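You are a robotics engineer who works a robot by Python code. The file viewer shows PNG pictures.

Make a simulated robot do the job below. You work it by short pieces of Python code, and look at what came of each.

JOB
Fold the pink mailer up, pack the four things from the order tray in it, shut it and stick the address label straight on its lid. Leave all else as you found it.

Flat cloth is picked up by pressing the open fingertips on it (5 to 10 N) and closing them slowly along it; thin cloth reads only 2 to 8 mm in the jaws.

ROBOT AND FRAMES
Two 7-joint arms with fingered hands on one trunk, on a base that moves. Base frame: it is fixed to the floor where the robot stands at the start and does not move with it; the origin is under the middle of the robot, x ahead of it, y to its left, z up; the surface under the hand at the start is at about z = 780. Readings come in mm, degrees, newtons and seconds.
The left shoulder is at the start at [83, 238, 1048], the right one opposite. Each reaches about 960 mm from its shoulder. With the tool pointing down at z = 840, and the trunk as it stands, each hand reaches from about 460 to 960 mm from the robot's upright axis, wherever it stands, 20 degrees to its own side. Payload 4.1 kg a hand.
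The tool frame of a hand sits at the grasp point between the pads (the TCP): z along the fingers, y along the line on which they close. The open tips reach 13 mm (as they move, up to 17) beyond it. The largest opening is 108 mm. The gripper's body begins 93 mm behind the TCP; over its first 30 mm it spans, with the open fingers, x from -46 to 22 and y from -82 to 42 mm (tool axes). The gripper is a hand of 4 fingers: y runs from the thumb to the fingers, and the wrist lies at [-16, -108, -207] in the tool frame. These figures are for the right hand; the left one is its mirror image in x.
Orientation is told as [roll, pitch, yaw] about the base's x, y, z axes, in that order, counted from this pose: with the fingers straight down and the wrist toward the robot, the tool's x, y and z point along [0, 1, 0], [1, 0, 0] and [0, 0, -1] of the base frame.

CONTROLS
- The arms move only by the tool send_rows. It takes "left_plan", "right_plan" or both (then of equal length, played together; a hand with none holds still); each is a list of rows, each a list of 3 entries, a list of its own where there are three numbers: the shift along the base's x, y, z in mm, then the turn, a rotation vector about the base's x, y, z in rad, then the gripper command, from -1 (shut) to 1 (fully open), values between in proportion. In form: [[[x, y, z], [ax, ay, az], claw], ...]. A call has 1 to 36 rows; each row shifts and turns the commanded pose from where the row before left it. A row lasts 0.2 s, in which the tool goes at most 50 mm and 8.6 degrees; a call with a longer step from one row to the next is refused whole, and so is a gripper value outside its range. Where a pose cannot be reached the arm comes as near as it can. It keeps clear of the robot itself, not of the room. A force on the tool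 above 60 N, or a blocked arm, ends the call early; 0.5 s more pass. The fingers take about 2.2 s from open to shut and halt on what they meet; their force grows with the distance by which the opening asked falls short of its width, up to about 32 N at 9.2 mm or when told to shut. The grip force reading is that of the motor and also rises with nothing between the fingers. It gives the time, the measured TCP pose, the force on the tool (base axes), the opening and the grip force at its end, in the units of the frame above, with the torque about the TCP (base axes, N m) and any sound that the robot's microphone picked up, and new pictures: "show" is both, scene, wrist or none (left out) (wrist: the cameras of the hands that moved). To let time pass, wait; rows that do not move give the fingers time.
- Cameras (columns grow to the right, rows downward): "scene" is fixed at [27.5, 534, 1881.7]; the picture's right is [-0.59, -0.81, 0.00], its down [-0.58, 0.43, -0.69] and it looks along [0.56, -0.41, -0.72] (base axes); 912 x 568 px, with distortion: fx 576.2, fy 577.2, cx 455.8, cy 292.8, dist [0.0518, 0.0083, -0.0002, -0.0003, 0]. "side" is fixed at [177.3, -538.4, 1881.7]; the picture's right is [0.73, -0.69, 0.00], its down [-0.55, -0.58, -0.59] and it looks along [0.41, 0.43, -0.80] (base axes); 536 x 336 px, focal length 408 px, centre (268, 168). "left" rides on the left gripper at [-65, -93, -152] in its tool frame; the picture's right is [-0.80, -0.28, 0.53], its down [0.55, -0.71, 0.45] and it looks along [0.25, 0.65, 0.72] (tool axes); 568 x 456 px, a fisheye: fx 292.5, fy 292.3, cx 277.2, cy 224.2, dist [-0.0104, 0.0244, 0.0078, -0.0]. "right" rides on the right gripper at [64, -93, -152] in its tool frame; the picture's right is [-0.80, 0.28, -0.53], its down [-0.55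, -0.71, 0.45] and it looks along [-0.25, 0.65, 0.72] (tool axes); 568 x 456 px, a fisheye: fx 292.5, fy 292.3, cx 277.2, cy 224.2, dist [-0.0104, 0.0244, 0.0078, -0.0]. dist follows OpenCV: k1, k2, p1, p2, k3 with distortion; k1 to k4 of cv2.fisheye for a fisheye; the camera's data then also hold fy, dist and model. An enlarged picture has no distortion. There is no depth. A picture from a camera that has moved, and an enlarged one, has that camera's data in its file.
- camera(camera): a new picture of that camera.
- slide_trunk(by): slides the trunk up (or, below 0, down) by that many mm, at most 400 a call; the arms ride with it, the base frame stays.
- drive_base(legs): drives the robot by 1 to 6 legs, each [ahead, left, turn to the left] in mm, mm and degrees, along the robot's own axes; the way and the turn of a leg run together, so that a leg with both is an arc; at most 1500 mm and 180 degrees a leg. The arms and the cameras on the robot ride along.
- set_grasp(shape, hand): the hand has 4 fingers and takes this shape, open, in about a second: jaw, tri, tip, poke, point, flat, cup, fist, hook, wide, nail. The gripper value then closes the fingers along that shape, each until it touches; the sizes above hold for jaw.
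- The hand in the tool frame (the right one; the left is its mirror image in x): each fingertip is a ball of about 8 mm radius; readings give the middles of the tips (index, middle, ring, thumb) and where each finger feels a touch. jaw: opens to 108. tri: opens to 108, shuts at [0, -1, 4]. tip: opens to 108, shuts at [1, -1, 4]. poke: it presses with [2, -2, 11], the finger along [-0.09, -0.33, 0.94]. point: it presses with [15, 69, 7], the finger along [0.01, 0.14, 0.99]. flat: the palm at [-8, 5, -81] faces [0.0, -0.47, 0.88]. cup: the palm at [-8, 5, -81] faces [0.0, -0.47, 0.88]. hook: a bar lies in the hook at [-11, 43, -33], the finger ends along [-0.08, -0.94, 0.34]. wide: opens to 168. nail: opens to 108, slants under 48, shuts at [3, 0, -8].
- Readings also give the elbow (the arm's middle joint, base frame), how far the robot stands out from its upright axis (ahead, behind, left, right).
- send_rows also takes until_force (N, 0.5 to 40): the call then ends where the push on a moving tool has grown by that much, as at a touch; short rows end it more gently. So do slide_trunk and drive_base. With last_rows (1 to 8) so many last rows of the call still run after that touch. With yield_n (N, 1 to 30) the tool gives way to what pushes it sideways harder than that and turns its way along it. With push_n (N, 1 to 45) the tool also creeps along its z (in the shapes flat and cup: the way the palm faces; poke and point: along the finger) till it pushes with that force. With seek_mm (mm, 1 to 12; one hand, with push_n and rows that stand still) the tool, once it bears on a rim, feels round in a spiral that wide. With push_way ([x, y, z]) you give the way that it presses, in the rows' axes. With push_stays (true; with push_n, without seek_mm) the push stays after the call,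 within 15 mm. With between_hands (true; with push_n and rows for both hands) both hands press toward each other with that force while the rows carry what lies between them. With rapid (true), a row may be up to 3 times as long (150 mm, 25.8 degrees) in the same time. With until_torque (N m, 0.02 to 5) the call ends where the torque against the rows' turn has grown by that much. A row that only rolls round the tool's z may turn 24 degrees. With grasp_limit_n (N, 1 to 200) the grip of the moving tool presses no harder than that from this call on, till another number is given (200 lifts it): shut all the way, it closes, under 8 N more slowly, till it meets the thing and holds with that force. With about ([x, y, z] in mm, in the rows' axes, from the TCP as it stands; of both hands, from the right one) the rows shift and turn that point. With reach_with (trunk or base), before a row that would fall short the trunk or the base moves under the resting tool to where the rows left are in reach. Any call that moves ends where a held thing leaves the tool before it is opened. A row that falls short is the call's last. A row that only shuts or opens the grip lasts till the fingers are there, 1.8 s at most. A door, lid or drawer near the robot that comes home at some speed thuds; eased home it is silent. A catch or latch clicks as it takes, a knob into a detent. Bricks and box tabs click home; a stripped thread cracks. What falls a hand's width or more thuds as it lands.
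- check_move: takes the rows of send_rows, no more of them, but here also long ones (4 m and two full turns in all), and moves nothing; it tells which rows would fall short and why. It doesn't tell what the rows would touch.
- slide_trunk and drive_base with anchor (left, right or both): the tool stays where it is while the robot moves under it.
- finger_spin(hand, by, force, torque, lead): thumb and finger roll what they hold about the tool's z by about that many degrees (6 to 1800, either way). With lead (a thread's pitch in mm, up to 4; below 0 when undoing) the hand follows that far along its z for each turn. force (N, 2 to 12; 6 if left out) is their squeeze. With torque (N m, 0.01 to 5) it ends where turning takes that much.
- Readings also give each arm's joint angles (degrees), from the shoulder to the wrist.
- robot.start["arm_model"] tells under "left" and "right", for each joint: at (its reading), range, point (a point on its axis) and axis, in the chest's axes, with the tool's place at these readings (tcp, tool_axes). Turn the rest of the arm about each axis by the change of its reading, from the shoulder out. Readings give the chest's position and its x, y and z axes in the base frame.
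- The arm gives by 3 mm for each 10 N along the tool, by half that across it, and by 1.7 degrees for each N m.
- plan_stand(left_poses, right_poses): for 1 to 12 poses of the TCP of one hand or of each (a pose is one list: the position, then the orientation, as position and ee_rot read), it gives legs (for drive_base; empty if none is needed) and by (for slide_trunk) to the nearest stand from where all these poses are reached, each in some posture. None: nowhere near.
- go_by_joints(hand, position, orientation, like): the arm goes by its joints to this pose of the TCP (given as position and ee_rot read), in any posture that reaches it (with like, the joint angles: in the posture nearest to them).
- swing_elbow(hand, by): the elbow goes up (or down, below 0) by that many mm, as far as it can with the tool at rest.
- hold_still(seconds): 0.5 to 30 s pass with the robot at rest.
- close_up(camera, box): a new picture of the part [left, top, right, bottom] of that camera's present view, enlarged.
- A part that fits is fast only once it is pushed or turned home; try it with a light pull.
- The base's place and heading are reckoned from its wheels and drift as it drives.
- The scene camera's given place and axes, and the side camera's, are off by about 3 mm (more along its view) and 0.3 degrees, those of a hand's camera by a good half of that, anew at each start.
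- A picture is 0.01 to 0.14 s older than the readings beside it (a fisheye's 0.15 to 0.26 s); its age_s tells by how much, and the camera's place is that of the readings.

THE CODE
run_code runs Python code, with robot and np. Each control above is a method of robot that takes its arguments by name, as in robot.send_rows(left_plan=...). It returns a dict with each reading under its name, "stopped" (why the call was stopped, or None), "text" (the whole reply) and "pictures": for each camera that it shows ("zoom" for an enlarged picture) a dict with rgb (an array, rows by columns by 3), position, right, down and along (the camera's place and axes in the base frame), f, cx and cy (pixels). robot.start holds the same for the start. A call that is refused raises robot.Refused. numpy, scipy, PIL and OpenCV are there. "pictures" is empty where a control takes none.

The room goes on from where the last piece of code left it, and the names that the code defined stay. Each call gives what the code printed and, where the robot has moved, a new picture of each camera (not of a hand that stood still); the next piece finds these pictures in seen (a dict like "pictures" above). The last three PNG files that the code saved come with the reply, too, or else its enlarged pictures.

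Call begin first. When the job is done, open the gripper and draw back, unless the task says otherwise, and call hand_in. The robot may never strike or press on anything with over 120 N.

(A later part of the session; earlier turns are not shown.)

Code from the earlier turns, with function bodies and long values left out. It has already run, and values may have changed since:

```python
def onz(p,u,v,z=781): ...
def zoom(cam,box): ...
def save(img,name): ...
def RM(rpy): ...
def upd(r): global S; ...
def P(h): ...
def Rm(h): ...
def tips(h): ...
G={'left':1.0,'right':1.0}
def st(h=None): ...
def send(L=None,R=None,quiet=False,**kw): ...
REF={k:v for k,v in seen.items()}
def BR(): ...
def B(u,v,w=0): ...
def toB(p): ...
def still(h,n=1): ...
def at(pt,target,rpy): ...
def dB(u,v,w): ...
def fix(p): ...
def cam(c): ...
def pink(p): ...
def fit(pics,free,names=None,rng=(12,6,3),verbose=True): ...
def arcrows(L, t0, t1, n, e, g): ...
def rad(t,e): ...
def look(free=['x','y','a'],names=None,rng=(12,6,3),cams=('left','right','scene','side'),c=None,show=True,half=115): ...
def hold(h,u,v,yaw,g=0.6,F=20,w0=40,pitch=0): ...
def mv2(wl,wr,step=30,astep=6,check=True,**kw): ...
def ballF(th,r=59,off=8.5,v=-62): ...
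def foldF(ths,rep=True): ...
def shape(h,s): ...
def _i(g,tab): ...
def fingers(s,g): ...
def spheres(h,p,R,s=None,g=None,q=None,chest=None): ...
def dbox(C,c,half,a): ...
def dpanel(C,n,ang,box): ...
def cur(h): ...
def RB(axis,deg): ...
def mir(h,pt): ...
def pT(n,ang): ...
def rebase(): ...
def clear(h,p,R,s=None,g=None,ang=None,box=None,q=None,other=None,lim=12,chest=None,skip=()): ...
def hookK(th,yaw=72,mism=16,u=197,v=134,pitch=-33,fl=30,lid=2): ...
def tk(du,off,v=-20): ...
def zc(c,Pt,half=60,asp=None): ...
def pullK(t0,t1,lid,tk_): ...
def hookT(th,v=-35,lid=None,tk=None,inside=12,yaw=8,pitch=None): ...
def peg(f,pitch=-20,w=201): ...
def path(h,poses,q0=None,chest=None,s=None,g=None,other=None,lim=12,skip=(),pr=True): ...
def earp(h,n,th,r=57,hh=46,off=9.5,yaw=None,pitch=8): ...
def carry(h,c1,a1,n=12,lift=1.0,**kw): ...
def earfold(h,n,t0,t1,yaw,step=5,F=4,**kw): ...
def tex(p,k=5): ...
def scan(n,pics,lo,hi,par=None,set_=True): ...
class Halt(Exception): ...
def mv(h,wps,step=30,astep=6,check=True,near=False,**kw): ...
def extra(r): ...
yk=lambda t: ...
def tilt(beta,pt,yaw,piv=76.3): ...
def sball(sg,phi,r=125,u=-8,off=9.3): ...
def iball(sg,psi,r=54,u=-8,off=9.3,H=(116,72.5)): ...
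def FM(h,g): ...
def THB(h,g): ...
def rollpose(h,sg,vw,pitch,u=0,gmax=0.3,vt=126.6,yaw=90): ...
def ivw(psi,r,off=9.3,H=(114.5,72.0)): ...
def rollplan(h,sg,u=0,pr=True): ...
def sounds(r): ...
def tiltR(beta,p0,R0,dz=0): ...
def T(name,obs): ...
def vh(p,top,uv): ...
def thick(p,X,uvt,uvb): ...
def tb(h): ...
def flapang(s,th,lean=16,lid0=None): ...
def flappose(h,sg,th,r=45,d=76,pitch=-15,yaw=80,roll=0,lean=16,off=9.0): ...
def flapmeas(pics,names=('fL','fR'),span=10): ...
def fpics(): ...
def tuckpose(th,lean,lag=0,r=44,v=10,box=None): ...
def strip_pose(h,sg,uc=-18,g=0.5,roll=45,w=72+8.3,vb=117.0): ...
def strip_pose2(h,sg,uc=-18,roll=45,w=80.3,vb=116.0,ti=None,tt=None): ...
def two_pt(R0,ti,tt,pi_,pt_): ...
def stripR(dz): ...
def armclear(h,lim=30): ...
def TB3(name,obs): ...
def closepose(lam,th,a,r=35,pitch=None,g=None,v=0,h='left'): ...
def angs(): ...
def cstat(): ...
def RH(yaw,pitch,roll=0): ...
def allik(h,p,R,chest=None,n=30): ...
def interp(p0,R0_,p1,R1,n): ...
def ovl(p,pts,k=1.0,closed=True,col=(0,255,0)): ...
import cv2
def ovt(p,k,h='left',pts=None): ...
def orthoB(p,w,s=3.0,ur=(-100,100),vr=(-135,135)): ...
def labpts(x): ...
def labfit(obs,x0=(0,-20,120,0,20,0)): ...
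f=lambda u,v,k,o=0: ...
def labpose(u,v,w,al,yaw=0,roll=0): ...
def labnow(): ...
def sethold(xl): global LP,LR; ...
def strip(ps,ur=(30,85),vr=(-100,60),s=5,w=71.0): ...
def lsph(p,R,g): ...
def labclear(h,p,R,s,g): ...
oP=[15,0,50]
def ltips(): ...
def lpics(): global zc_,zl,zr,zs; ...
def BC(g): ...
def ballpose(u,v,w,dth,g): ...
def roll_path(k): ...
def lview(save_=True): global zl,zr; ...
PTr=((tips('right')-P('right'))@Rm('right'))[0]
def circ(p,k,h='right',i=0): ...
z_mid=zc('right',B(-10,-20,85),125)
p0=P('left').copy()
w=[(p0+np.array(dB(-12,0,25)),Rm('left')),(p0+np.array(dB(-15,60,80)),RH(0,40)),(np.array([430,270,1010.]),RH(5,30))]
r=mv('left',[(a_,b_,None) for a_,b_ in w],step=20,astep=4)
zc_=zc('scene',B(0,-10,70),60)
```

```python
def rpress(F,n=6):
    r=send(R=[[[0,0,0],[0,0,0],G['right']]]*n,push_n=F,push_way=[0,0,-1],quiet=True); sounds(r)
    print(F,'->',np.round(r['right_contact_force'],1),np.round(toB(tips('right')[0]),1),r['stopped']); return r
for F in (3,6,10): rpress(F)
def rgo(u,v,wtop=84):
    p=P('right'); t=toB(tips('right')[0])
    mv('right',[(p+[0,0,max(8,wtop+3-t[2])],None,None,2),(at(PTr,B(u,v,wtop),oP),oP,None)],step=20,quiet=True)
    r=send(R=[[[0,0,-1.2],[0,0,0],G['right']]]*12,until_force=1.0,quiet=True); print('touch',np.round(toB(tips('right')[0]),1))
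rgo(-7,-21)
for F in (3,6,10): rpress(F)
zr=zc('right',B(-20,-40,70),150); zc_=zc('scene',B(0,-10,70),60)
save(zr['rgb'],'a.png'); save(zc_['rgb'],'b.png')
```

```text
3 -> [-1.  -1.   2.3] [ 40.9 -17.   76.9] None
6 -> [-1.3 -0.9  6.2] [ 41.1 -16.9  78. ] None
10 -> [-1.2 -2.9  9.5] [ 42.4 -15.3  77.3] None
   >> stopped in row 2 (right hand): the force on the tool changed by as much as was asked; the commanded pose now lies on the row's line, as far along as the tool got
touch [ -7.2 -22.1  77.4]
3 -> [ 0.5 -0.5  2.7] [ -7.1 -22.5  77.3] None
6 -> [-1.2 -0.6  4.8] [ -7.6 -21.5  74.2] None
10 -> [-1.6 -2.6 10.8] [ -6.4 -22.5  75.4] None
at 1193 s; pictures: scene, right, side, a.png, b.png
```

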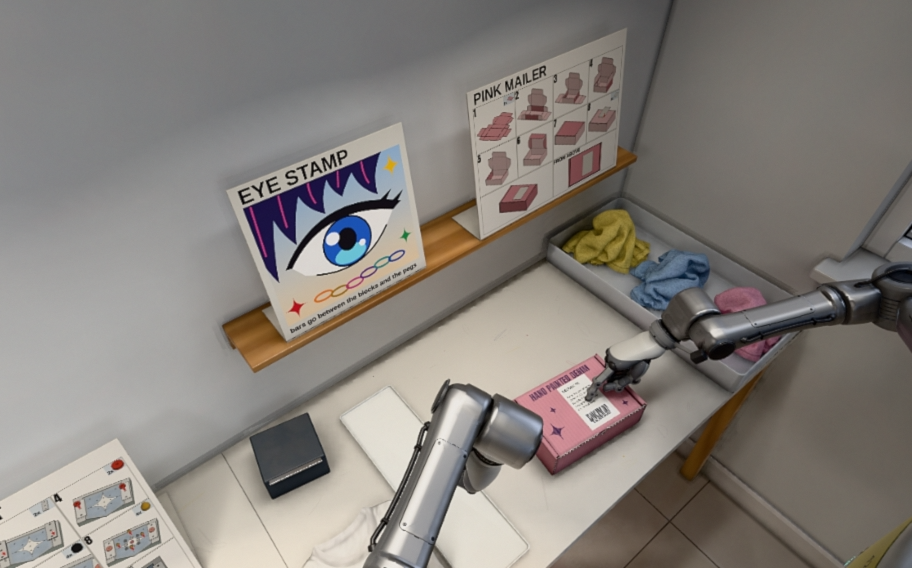

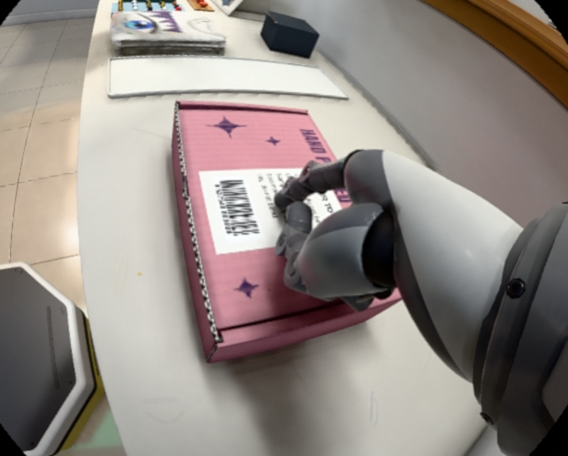

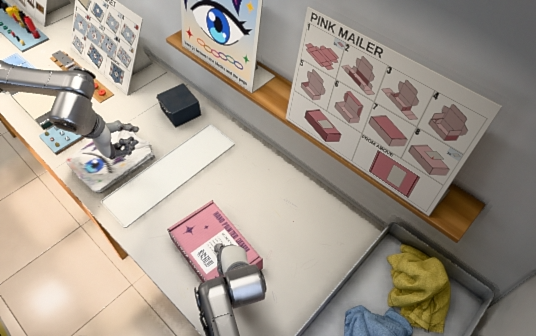

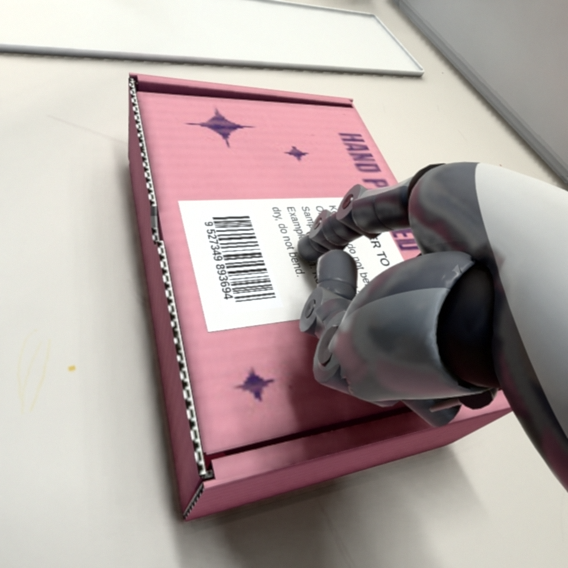

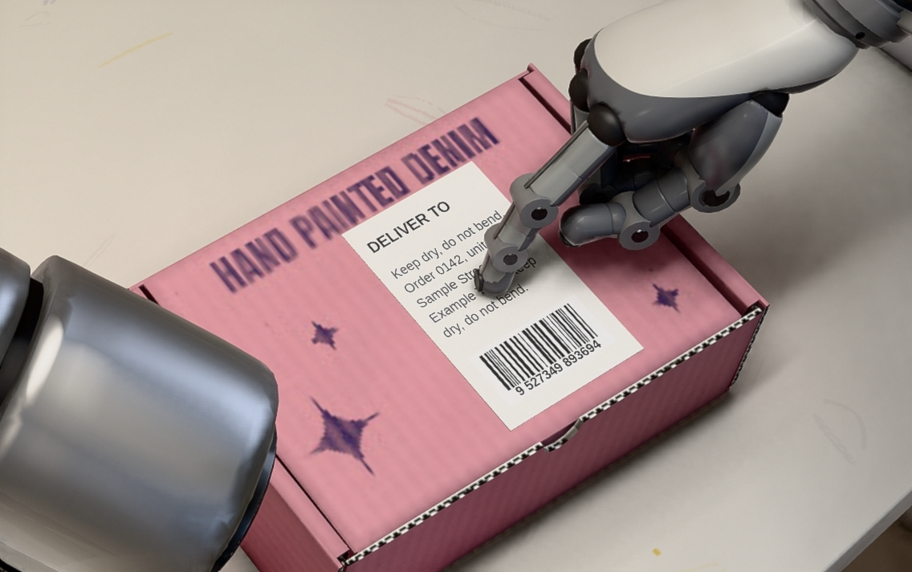

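```python
for u,v in [(-7,7),(40,7),(40,-50),(-7,-50),(-54,-50),(-54,-21),(-54,7),(-30,-21),(17,-21)]:
    rgo(u,v,85); rpress(8,7)
p=P('right'); mv('right',[(p+[0,0,10],None,None,2),(p+np.array(dB(0,-70,50)),None,None)],quiet=True); still('right',2)
zc_=zc('scene',B(0,-10,70),60); LABREF=zc_
save(orthoB(zc_,70.5,4),'a.png')
```

```text
>> stopped in row 5 (right hand): the force on the tool changed by as much as was asked; the commanded pose now lies on the row's line, as far along as the tool got
touch [-7.1  7.3 76.9]
8 -> [-2.1 -2.4 10.2] [-5.1  8.  75.5] None
   >> stopped in row 4 (right hand): the force on the tool changed by as much as was asked; the commanded pose now lies on the row's line, as far along as the tool got
touch [39.1  8.  77.9]
8 -> [-2.3 -2.5  8.5] [39.3  9.  77.3] None
   >> stopped in row 3 (right hand): the force on the tool changed by as much as was asked; the commanded pose now lies on the row's line, as far along as the tool got
touch [ 38.9 -52.   78. ]
8 -> [-2.3 -2.4  8.7] [ 41.3 -50.9  78.1] None
   >> stopped in row 4 (right hand): the force on the tool changed by as much as was asked; the commanded pose now lies on the row's line, as far along as the tool got
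touch [ -8.2 -50.1  76.6]
8 -> [-0.7 -1.9  6.5] [ -8.6 -50.   76.5] None
   >> stopped in row 5 (right hand): the force on the tool changed by as much as was asked; the commanded pose now lies on the row's line, as far along as the tool got
touch [-53.1 -49.9  76.1]
8 -> [-1.6 -2.1  8.5] [-54.1 -48.6  74.5] None
   >> stopped in row 7 (right hand): the force on the tool changed by as much as was asked; the commanded pose now lies on the row's line, as far along as the tool got
touch [-54.8 -21.8  76.6]
8 -> [-2.4 -1.7  8.1] [-53.8 -19.   74.6] None
   >> stopped in row 5 (right hand): the force on the tool changed by as much as was asked; the commanded pose now lies on the row's line, as far along as the tool got
touch [-52.7   7.2  74.4]
8 -> [-1.4 -3.   7.4] [-52.    6.1  73.4] None
   >> stopped in row 6 (right hand): the force on the tool changed by as much as was asked; the commanded pose now lies on the row's line, as far along as the tool got
touch [-31.5 -20.6  74. ]
8 -> [-1.5 -3.2  7.1] [-31.5 -21.7  75. ] None
   >> stopped in row 4 (right hand): the force on the tool changed by as much as was asked; the commanded pose now lies on the row's line, as far along as the tool got
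touch [ 17.  -19.7  77.7]
8 -> [-2.8 -1.5  8.6] [ 17.9 -18.2  77.7] None
at 1235 s; pictures: scene, right, side, a.png
```

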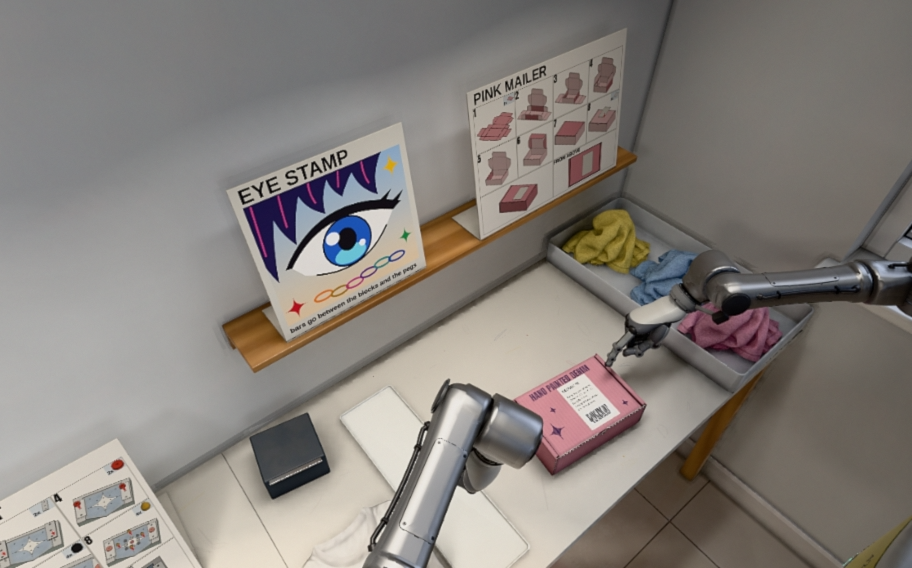

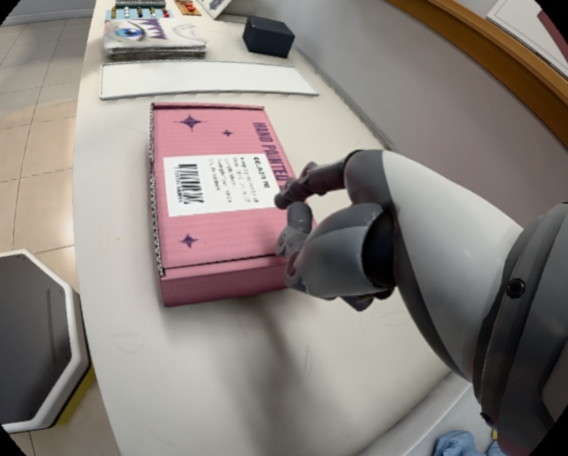

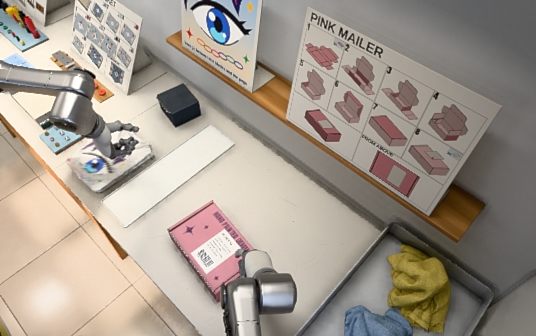

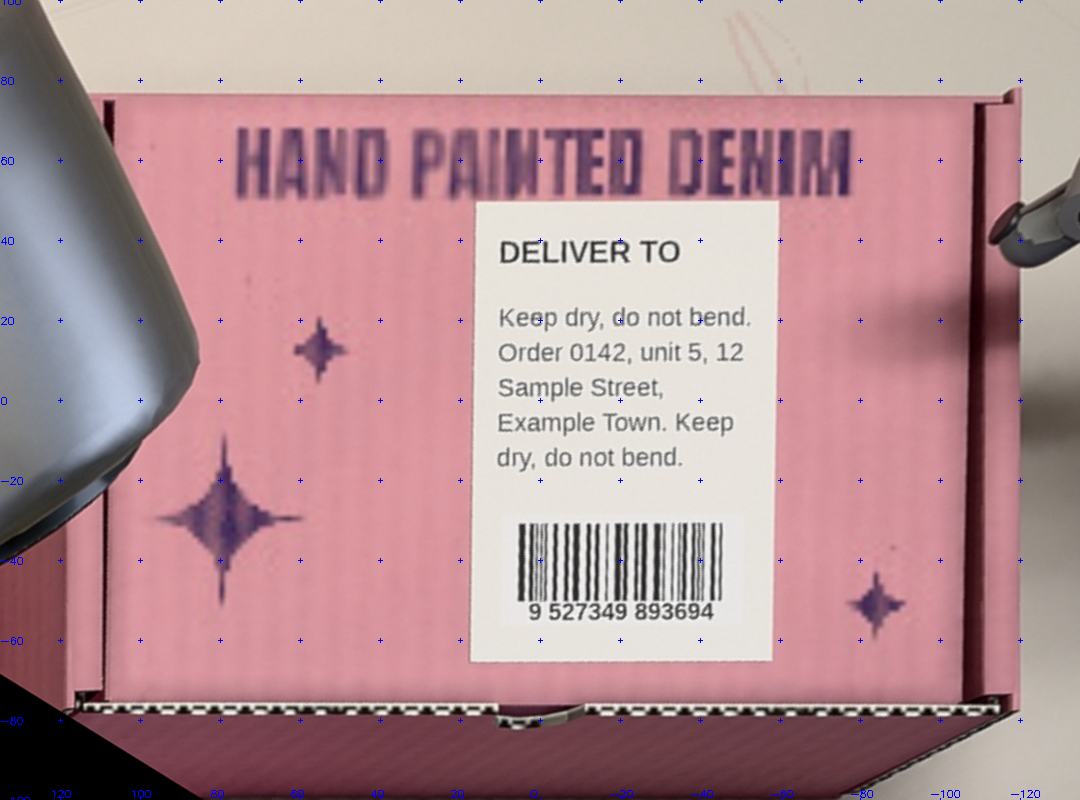

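```python
mv('right',[(at(PTr,B(-10,-21,100),oP),oP,None)],step=20,quiet=True)
rgo(-10,-21,85); rpress(2,4)
r=send(R=[[list(map(float,dB(1,0,0))),[0,0,0],G['right']]]*6+[[[0,0,0],[0,0,0],G['right']]]*2,push_n=2,push_way=[0,0,-1]); print(toB(tips('right')[0]))
p=P('right'); mv('right',[(p+[0,0,10],None,None,2),(p+np.array(dB(0,-120,70)),None,None)],quiet=True); still('right',2)
zc_=zc('scene',B(0,-10,70),60)
save(orthoB(zc_,70.5,4),'a.png')
```

```text
>> stopped in row 10 (right hand): the force on the tool changed by as much as was asked; the commanded pose now lies on the row's line, as far along as the tool got
touch [-11.5 -20.3  77.4]
2 -> [ 0.  -0.5  1.9] [-12.8 -21.5  77.6] None
R p [ 379.3 -153.   852.2] r [15.1 -0.5 49.8] F [-2.2  0.6  2.1] w 0.0 gf 0.0 j [ 49  63 -64 119  75 -42  17] el [ 132 -533 1107]
[ -4.1 -19.9  77.1]
at 1245 s; pictures: scene, right, side, a.png
```

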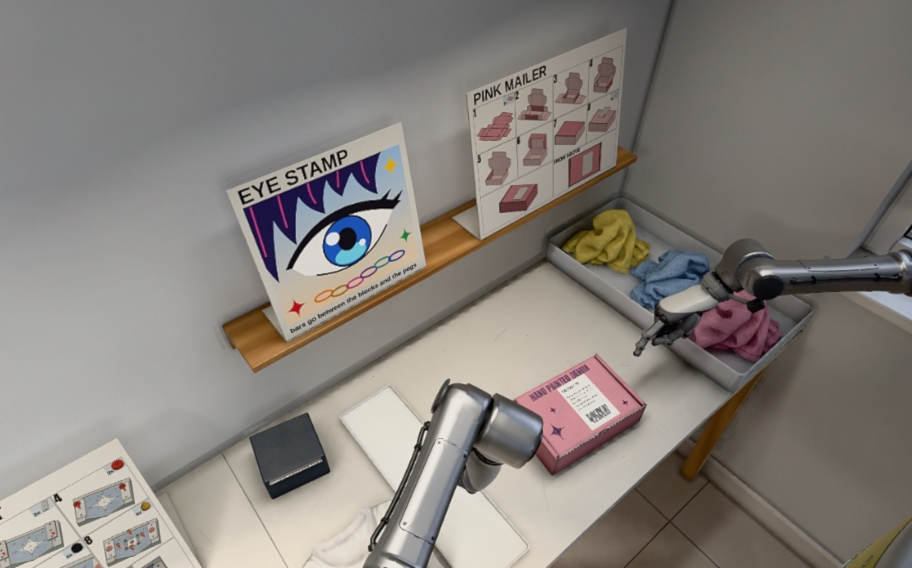

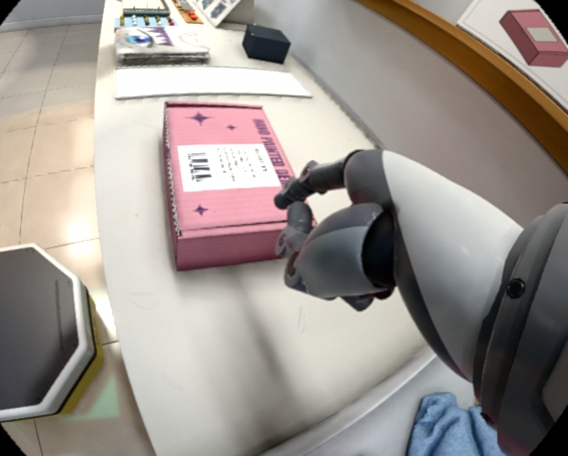

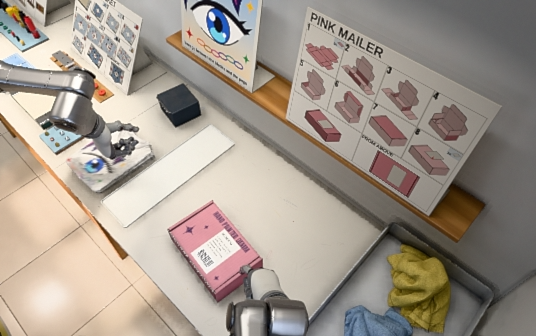

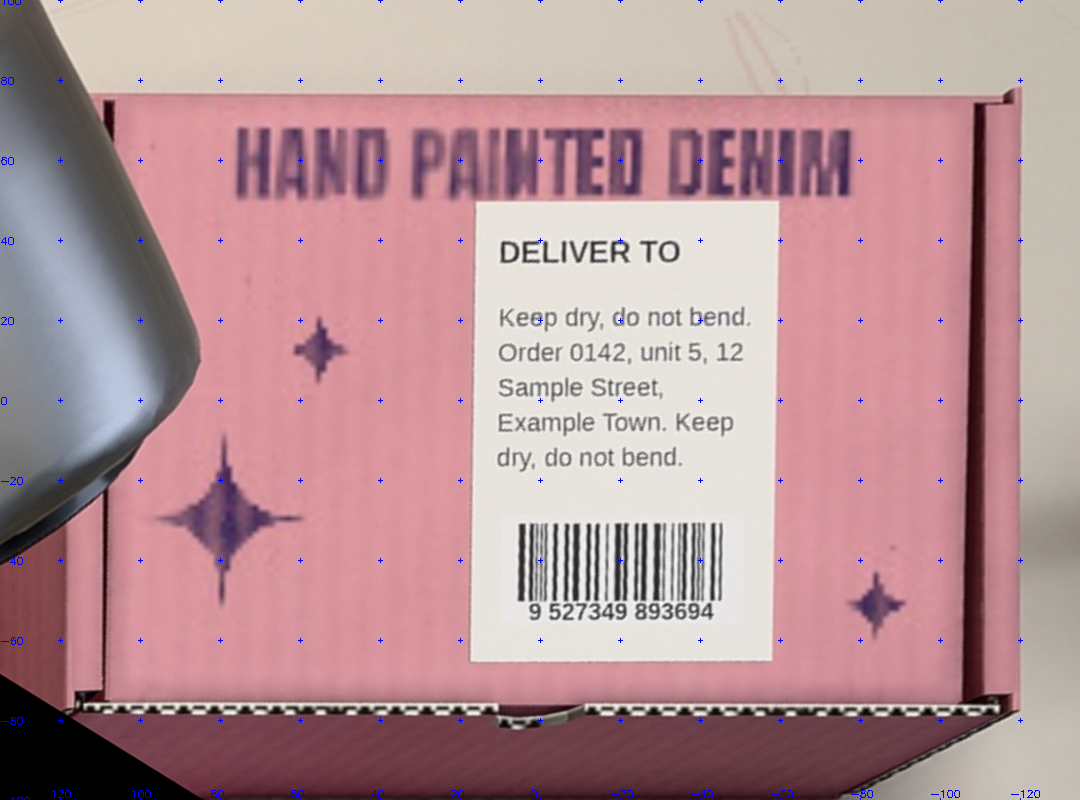

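```python
wr=[(np.array([380,-300,1010.]),[8,0,25]),(np.array([350,-380,1050.]),[0,0,0])]
path('right',wr,s='jaw',g=1,other=cur('left'),lim=40)
wl=[(np.array([400,300,1060.]),RH(10,30))]
path('left',wl,s='jaw',g=1,lim=40)
r=mv('right',[(a_,b_,None) for a_,b_ in wr]); r=mv('left',[(a_,b_,None) for a_,b_ in wl])
shape('right','jaw'); shape('left','jaw')
r=upd(robot.drive_base(legs=[[-200,0,0]])); print(r['stopped']); sounds(r)
r=upd(robot.hold_still(seconds=5)); sounds(r); st('left'); st('right')
print(REF.keys() if isinstance(REF,dict) else type(REF))
s0=robot.start['pictures']
sc=cam('scene'); sd=cam('side')
save(np.vstack([s0['scene']['rgb'],sc['rgb']]),'a.png')
if 'side' in s0: save(cv2.resize(np.vstack([s0['side']['rgb'],sd['rgb']]),None,fx=1.6,fy=1.6),'b.png')
```

```text
0 OK  13 [ 49  88 -50 130  76 -49  38] 
1 OK  6 [ 41  98 -40 138  63 -62  64] 
0 OK  27 [ 87  80 -79 117 -99  75  68] 
R p [ 351.  -381.2 1048.3] r [ 0.1 -0.2  0.3] F [-0.2 -0.8  0. ] w 103.6 gf 0.0 j [ 53 102 -54 139  63 -58  65] el [ -34 -606 1288]
L p [ 398.9  301.5 1061.5] r [   0.2   59.9 -169.8] F [-0.8 -0.1  0.7] w 22.9 gf 0.0 j [  67   76  -52  118 -103   87   66] el [ 120  557 1241]
stopped in leg 1: the robot was blocked (the scanner: something stands in the base's way); the commanded pose is now the measured one
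L p [ 215.8  301.3 1062. ] r [   0.1   59.9 -169.8] F [ 0.3  0.8 -0.9] w 105.6 gf 0.0 j [  67   76  -52  118 -103   87   66] el [ -66  556 1241]
R p [ 166.2 -379.7 1049.3] r [ 0.1 -0.1  0.2] F [-0.4 -0.3 -0.2] w 103.5 gf 0.1 j [ 51 101 -54 139  62 -57  66] el [-214 -609 1292]
dict_keys(['scene', 'right', 'left', 'side', 'z_blank', 'z_tray', 'z_card'])
at 1262 s; pictures: scene, right, left, side, a.png, b.png
```

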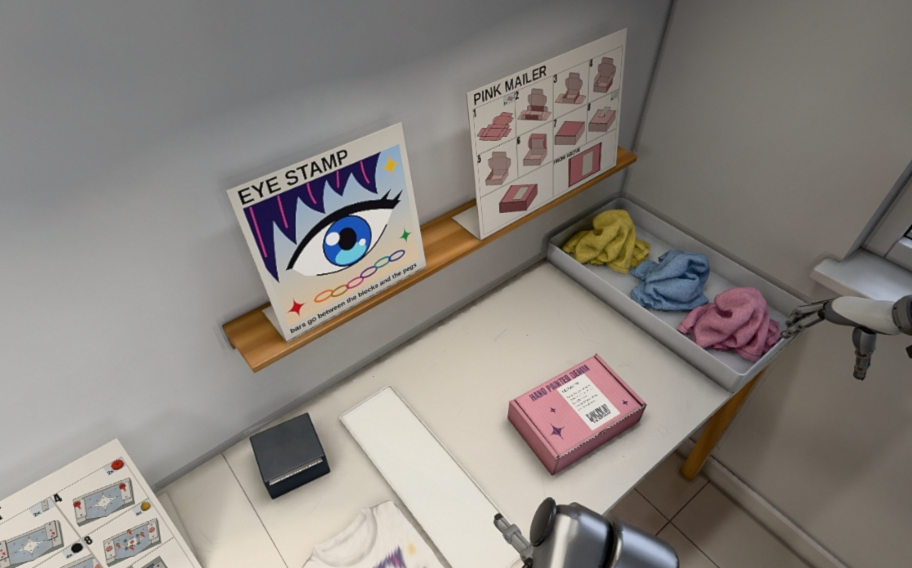

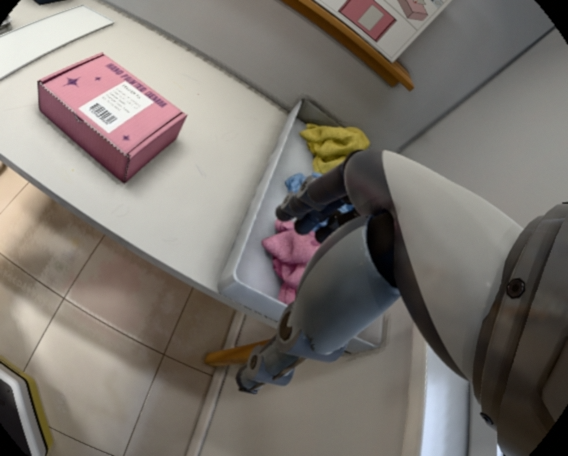

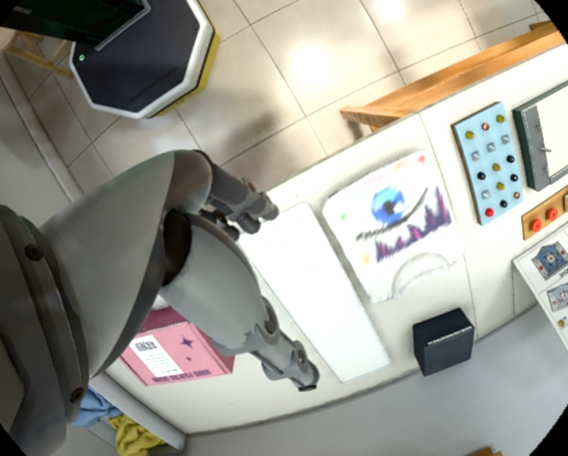

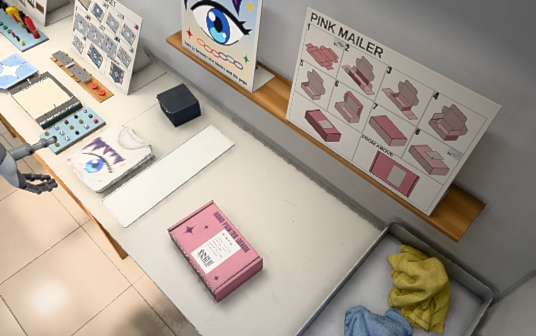

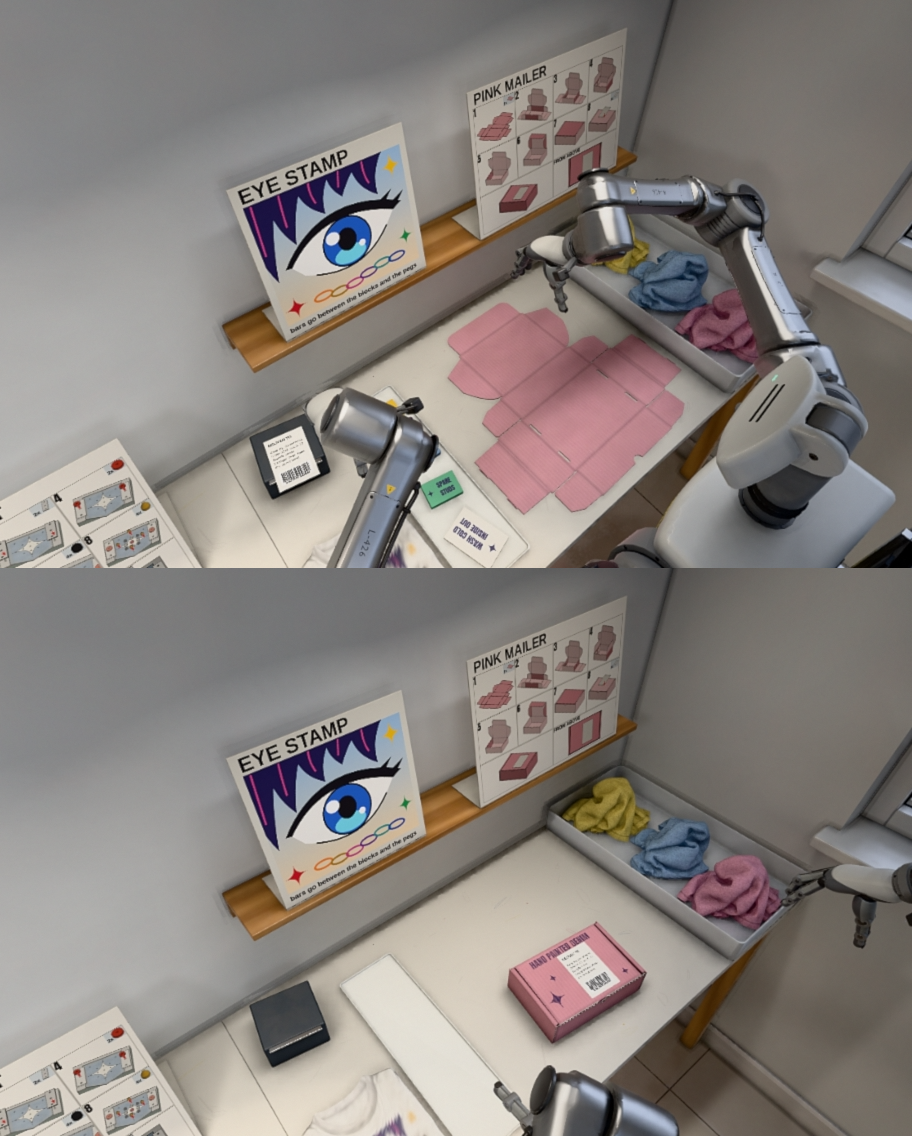

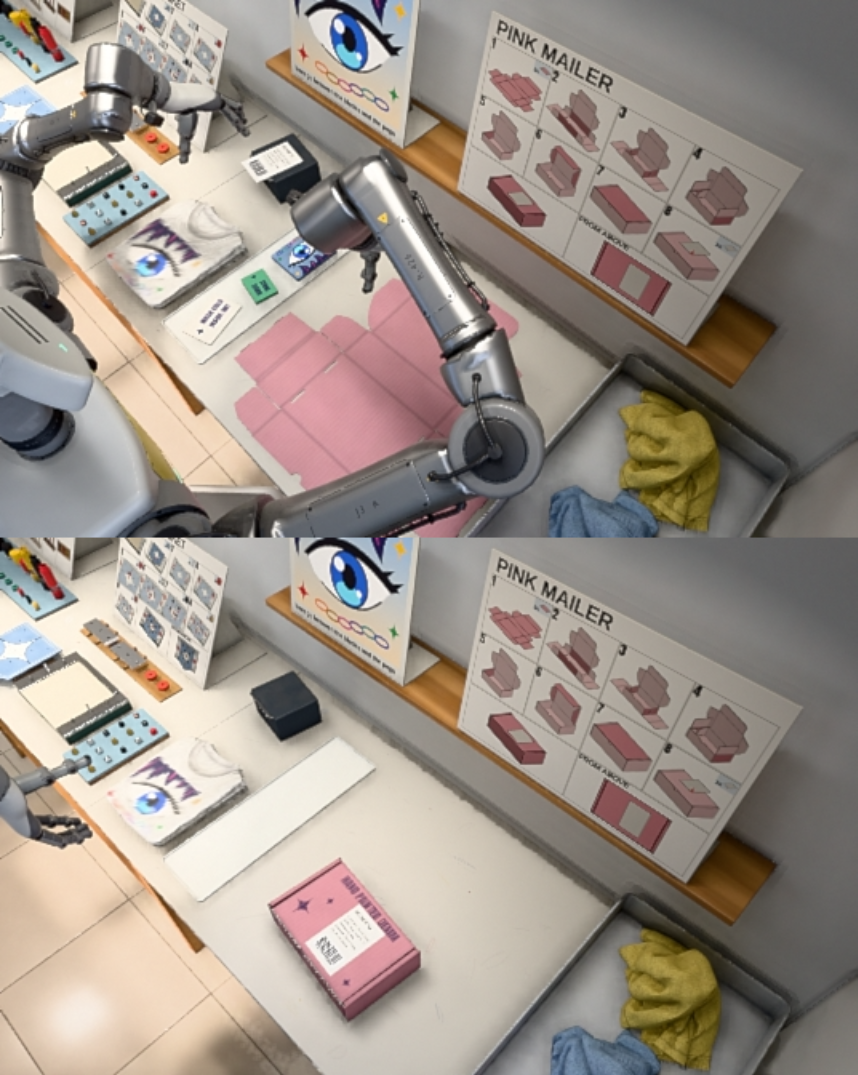

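```python
print(r['text'][-700:])
z_a=zoom('left',[0,0,170,150])
r=upd(robot.drive_base(legs=[[70,0,0]])); print(r['stopped']); sounds(r)
r=upd(robot.hold_still(seconds=2))
z_b=zoom('left',[0,0,170,150])
save(np.hstack([z_a['rgb'],z_b['rgb']]),'a.png')
zc_=zc('scene',B(0,0,50),62); zs=zc('side',B(0,0,50),55)
save(zc_['rgb'],'b.png'); save(cv2.resize(zs['rgb'],None,fx=1.6,fy=1.6),'c.png')
```

```text
ght_ee_rot: [0.1, -0.1, 0.2]
right_contact_force: [-0.4, -0.3, -0.2]
right_mean force: [0.14, 0.01, 0.08]
right_wrist_torque: [0.06, 0.02, 0.02]
right_gripper_width: 103.5
right_grip_force: 0.1
right_shape: jaw
right_fingertips: [[9.2, 62.2, 3.9], [-9.2, 61.8, 3.8], [-26.9, 61.4, -0.3], [-7.0, -61.1, 2.2]]
right_joint angles: [51.4, 101.4, -54.2, 138.8, 61.6, -57.4, 65.9]
right_elbow: [-214.4, -608.6, 1291.6]
trunk travel left (down, up): [-704.0, 236.0]
robot x, y, heading: [-366.7, 0.8, 0.1]
stands out: [623.0, 289.0, 627.0, 686.0]
chest position: [-359.2, -0.3, 1197.1]
chest axes: [[1.0, -0.0002, -0.0032], [0.0002, 1.0, 0.0003], [0.0032, -0.0003, 1.0]]
stops so far: 2, the hardest at 64 N
None
at 1266 s; pictures: scene, right, left, side, a.png, b.png, c.png
```

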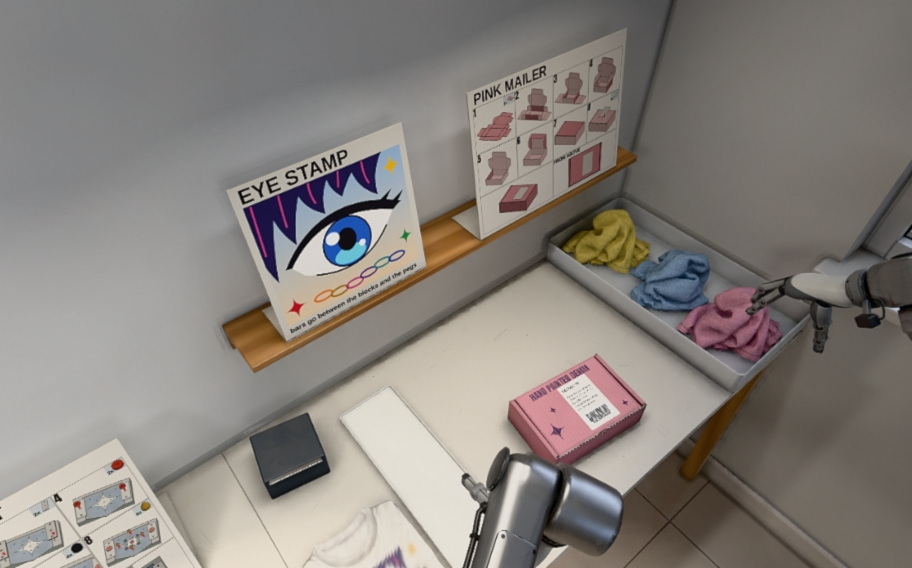

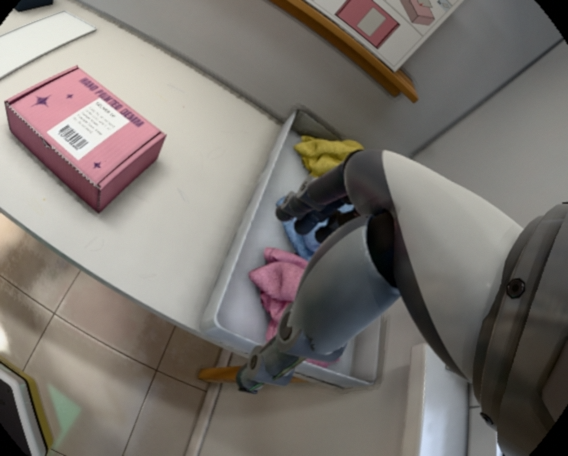

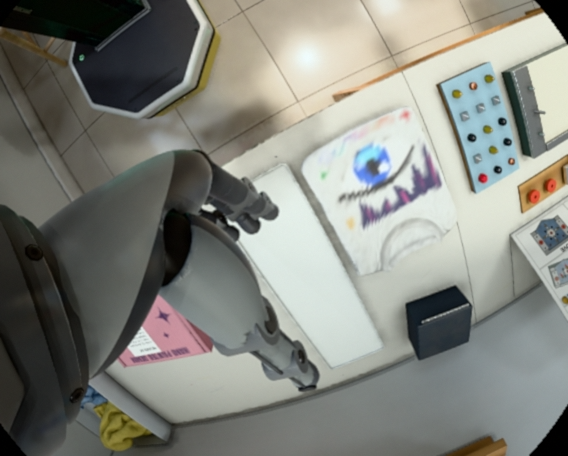

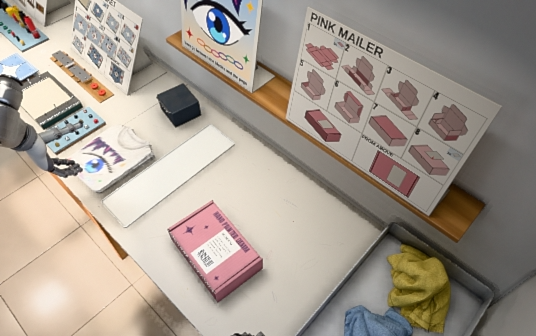

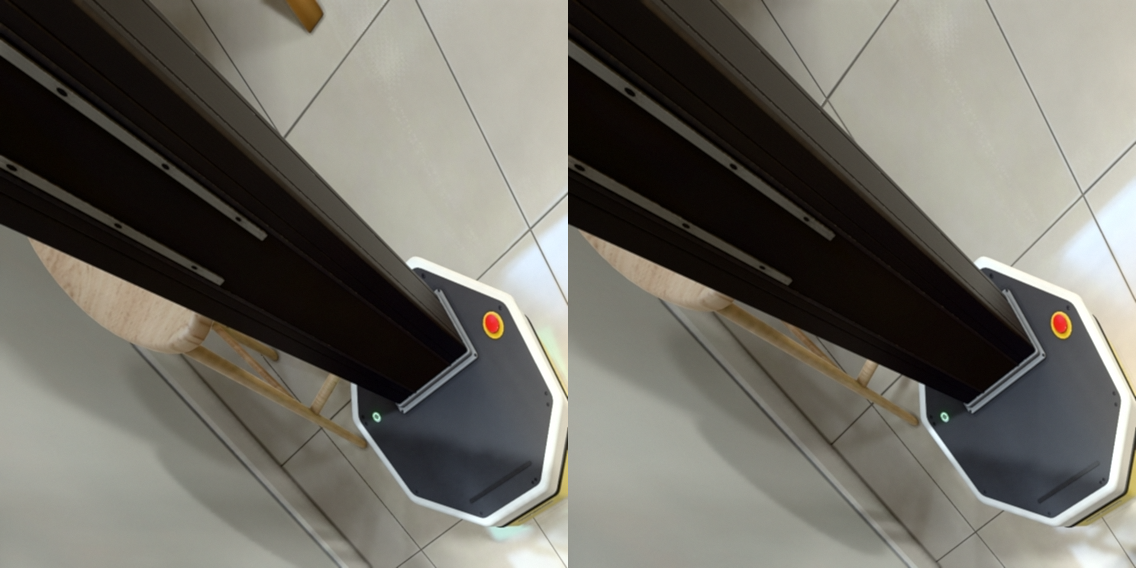

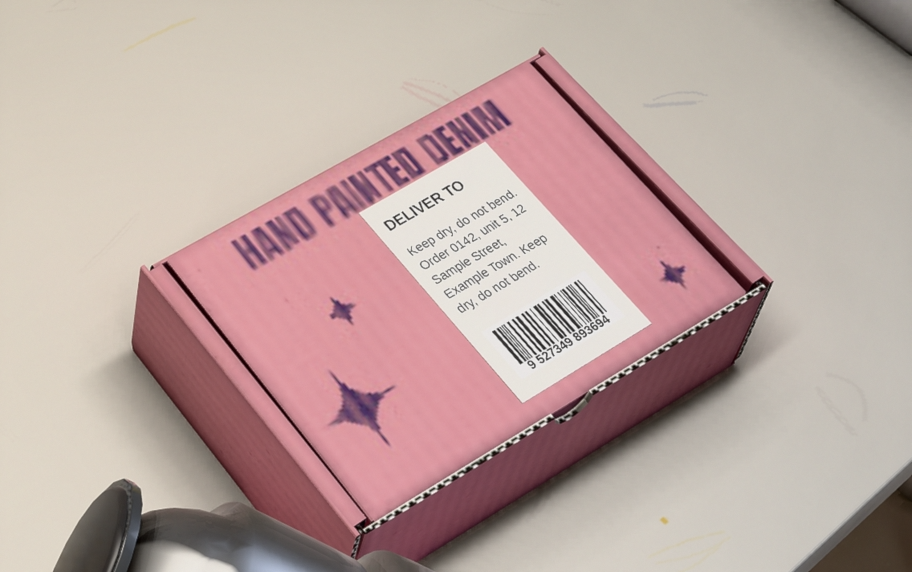

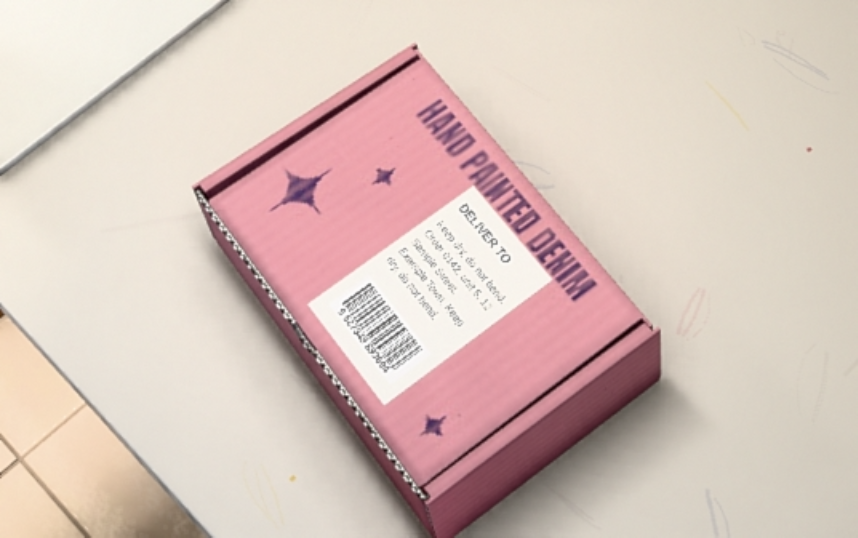

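```python
pc=cam('left'); Rn=Rm('left'); pn=P('left')
old=dict(pc); Ro=RM([-3,38,171.7]); po=np.array([375.2,-87.4,883.1])
for k in ('right','down','along'): old[k]=Ro@Rn.T@np.array(pc[k])
old['position']=po+Ro@Rn.T@(np.array(pc['position'])-pn)
print('before',np.round(onz(old,129,110,0)),'at stop',np.round(onz(z_a,364,444,0)),'now',np.round(onz(z_b,917-568,424,0)))
st('left'); st('right')
```

```text
before [-623. -446.    0.] at stop [-567. -441.    0.] now [-557. -442.    0.]
L p [ 285.7  302.3 1060.3] r [   0.2   59.9 -169.7] F [0.7 0.8 0. ] w 105.6 gf 0.0 j [  67   76  -52  118 -103   87   66] el [   6  558 1241]
R p [ 238.6 -379.6 1048.7] r [ 0.1 -0.1  0.3] F [ 1.1 -0.2 -0.2] w 103.5 gf 0.2 j [ 51 101 -54 139  62 -57  66] el [-143 -602 1290]
at 1266 s; pictures: none, as the robot has not moved
```

```python
for po,rp,uv in [((374.2,-91.1,882.2),(-3,38,171.7),(134,116)),((367.7,-91.9,883.6),(-2.9,38.1,171.7),(137,118)),((352.3,-89.5,880.2),(-2.9,38.1,171.7),(139,119))]:
    old=dict(pc); Ro=RM(list(rp)); po=np.array(po)
    for k in ('right','down','along'): old[k]=Ro@Rn.T@np.array(pc[k])
    old['position']=po+Ro@Rn.T@(np.array(pc['position'])-pn)
    print(np.round(onz(old,*uv,0)))
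```

```text
[-571. -446.    0.]
[-554. -441.    0.]
[-552. -432.    0.]
at 1266 s; pictures: none, as the robot has not moved
```

Request:
hand_in()

```text
Handed in.
```

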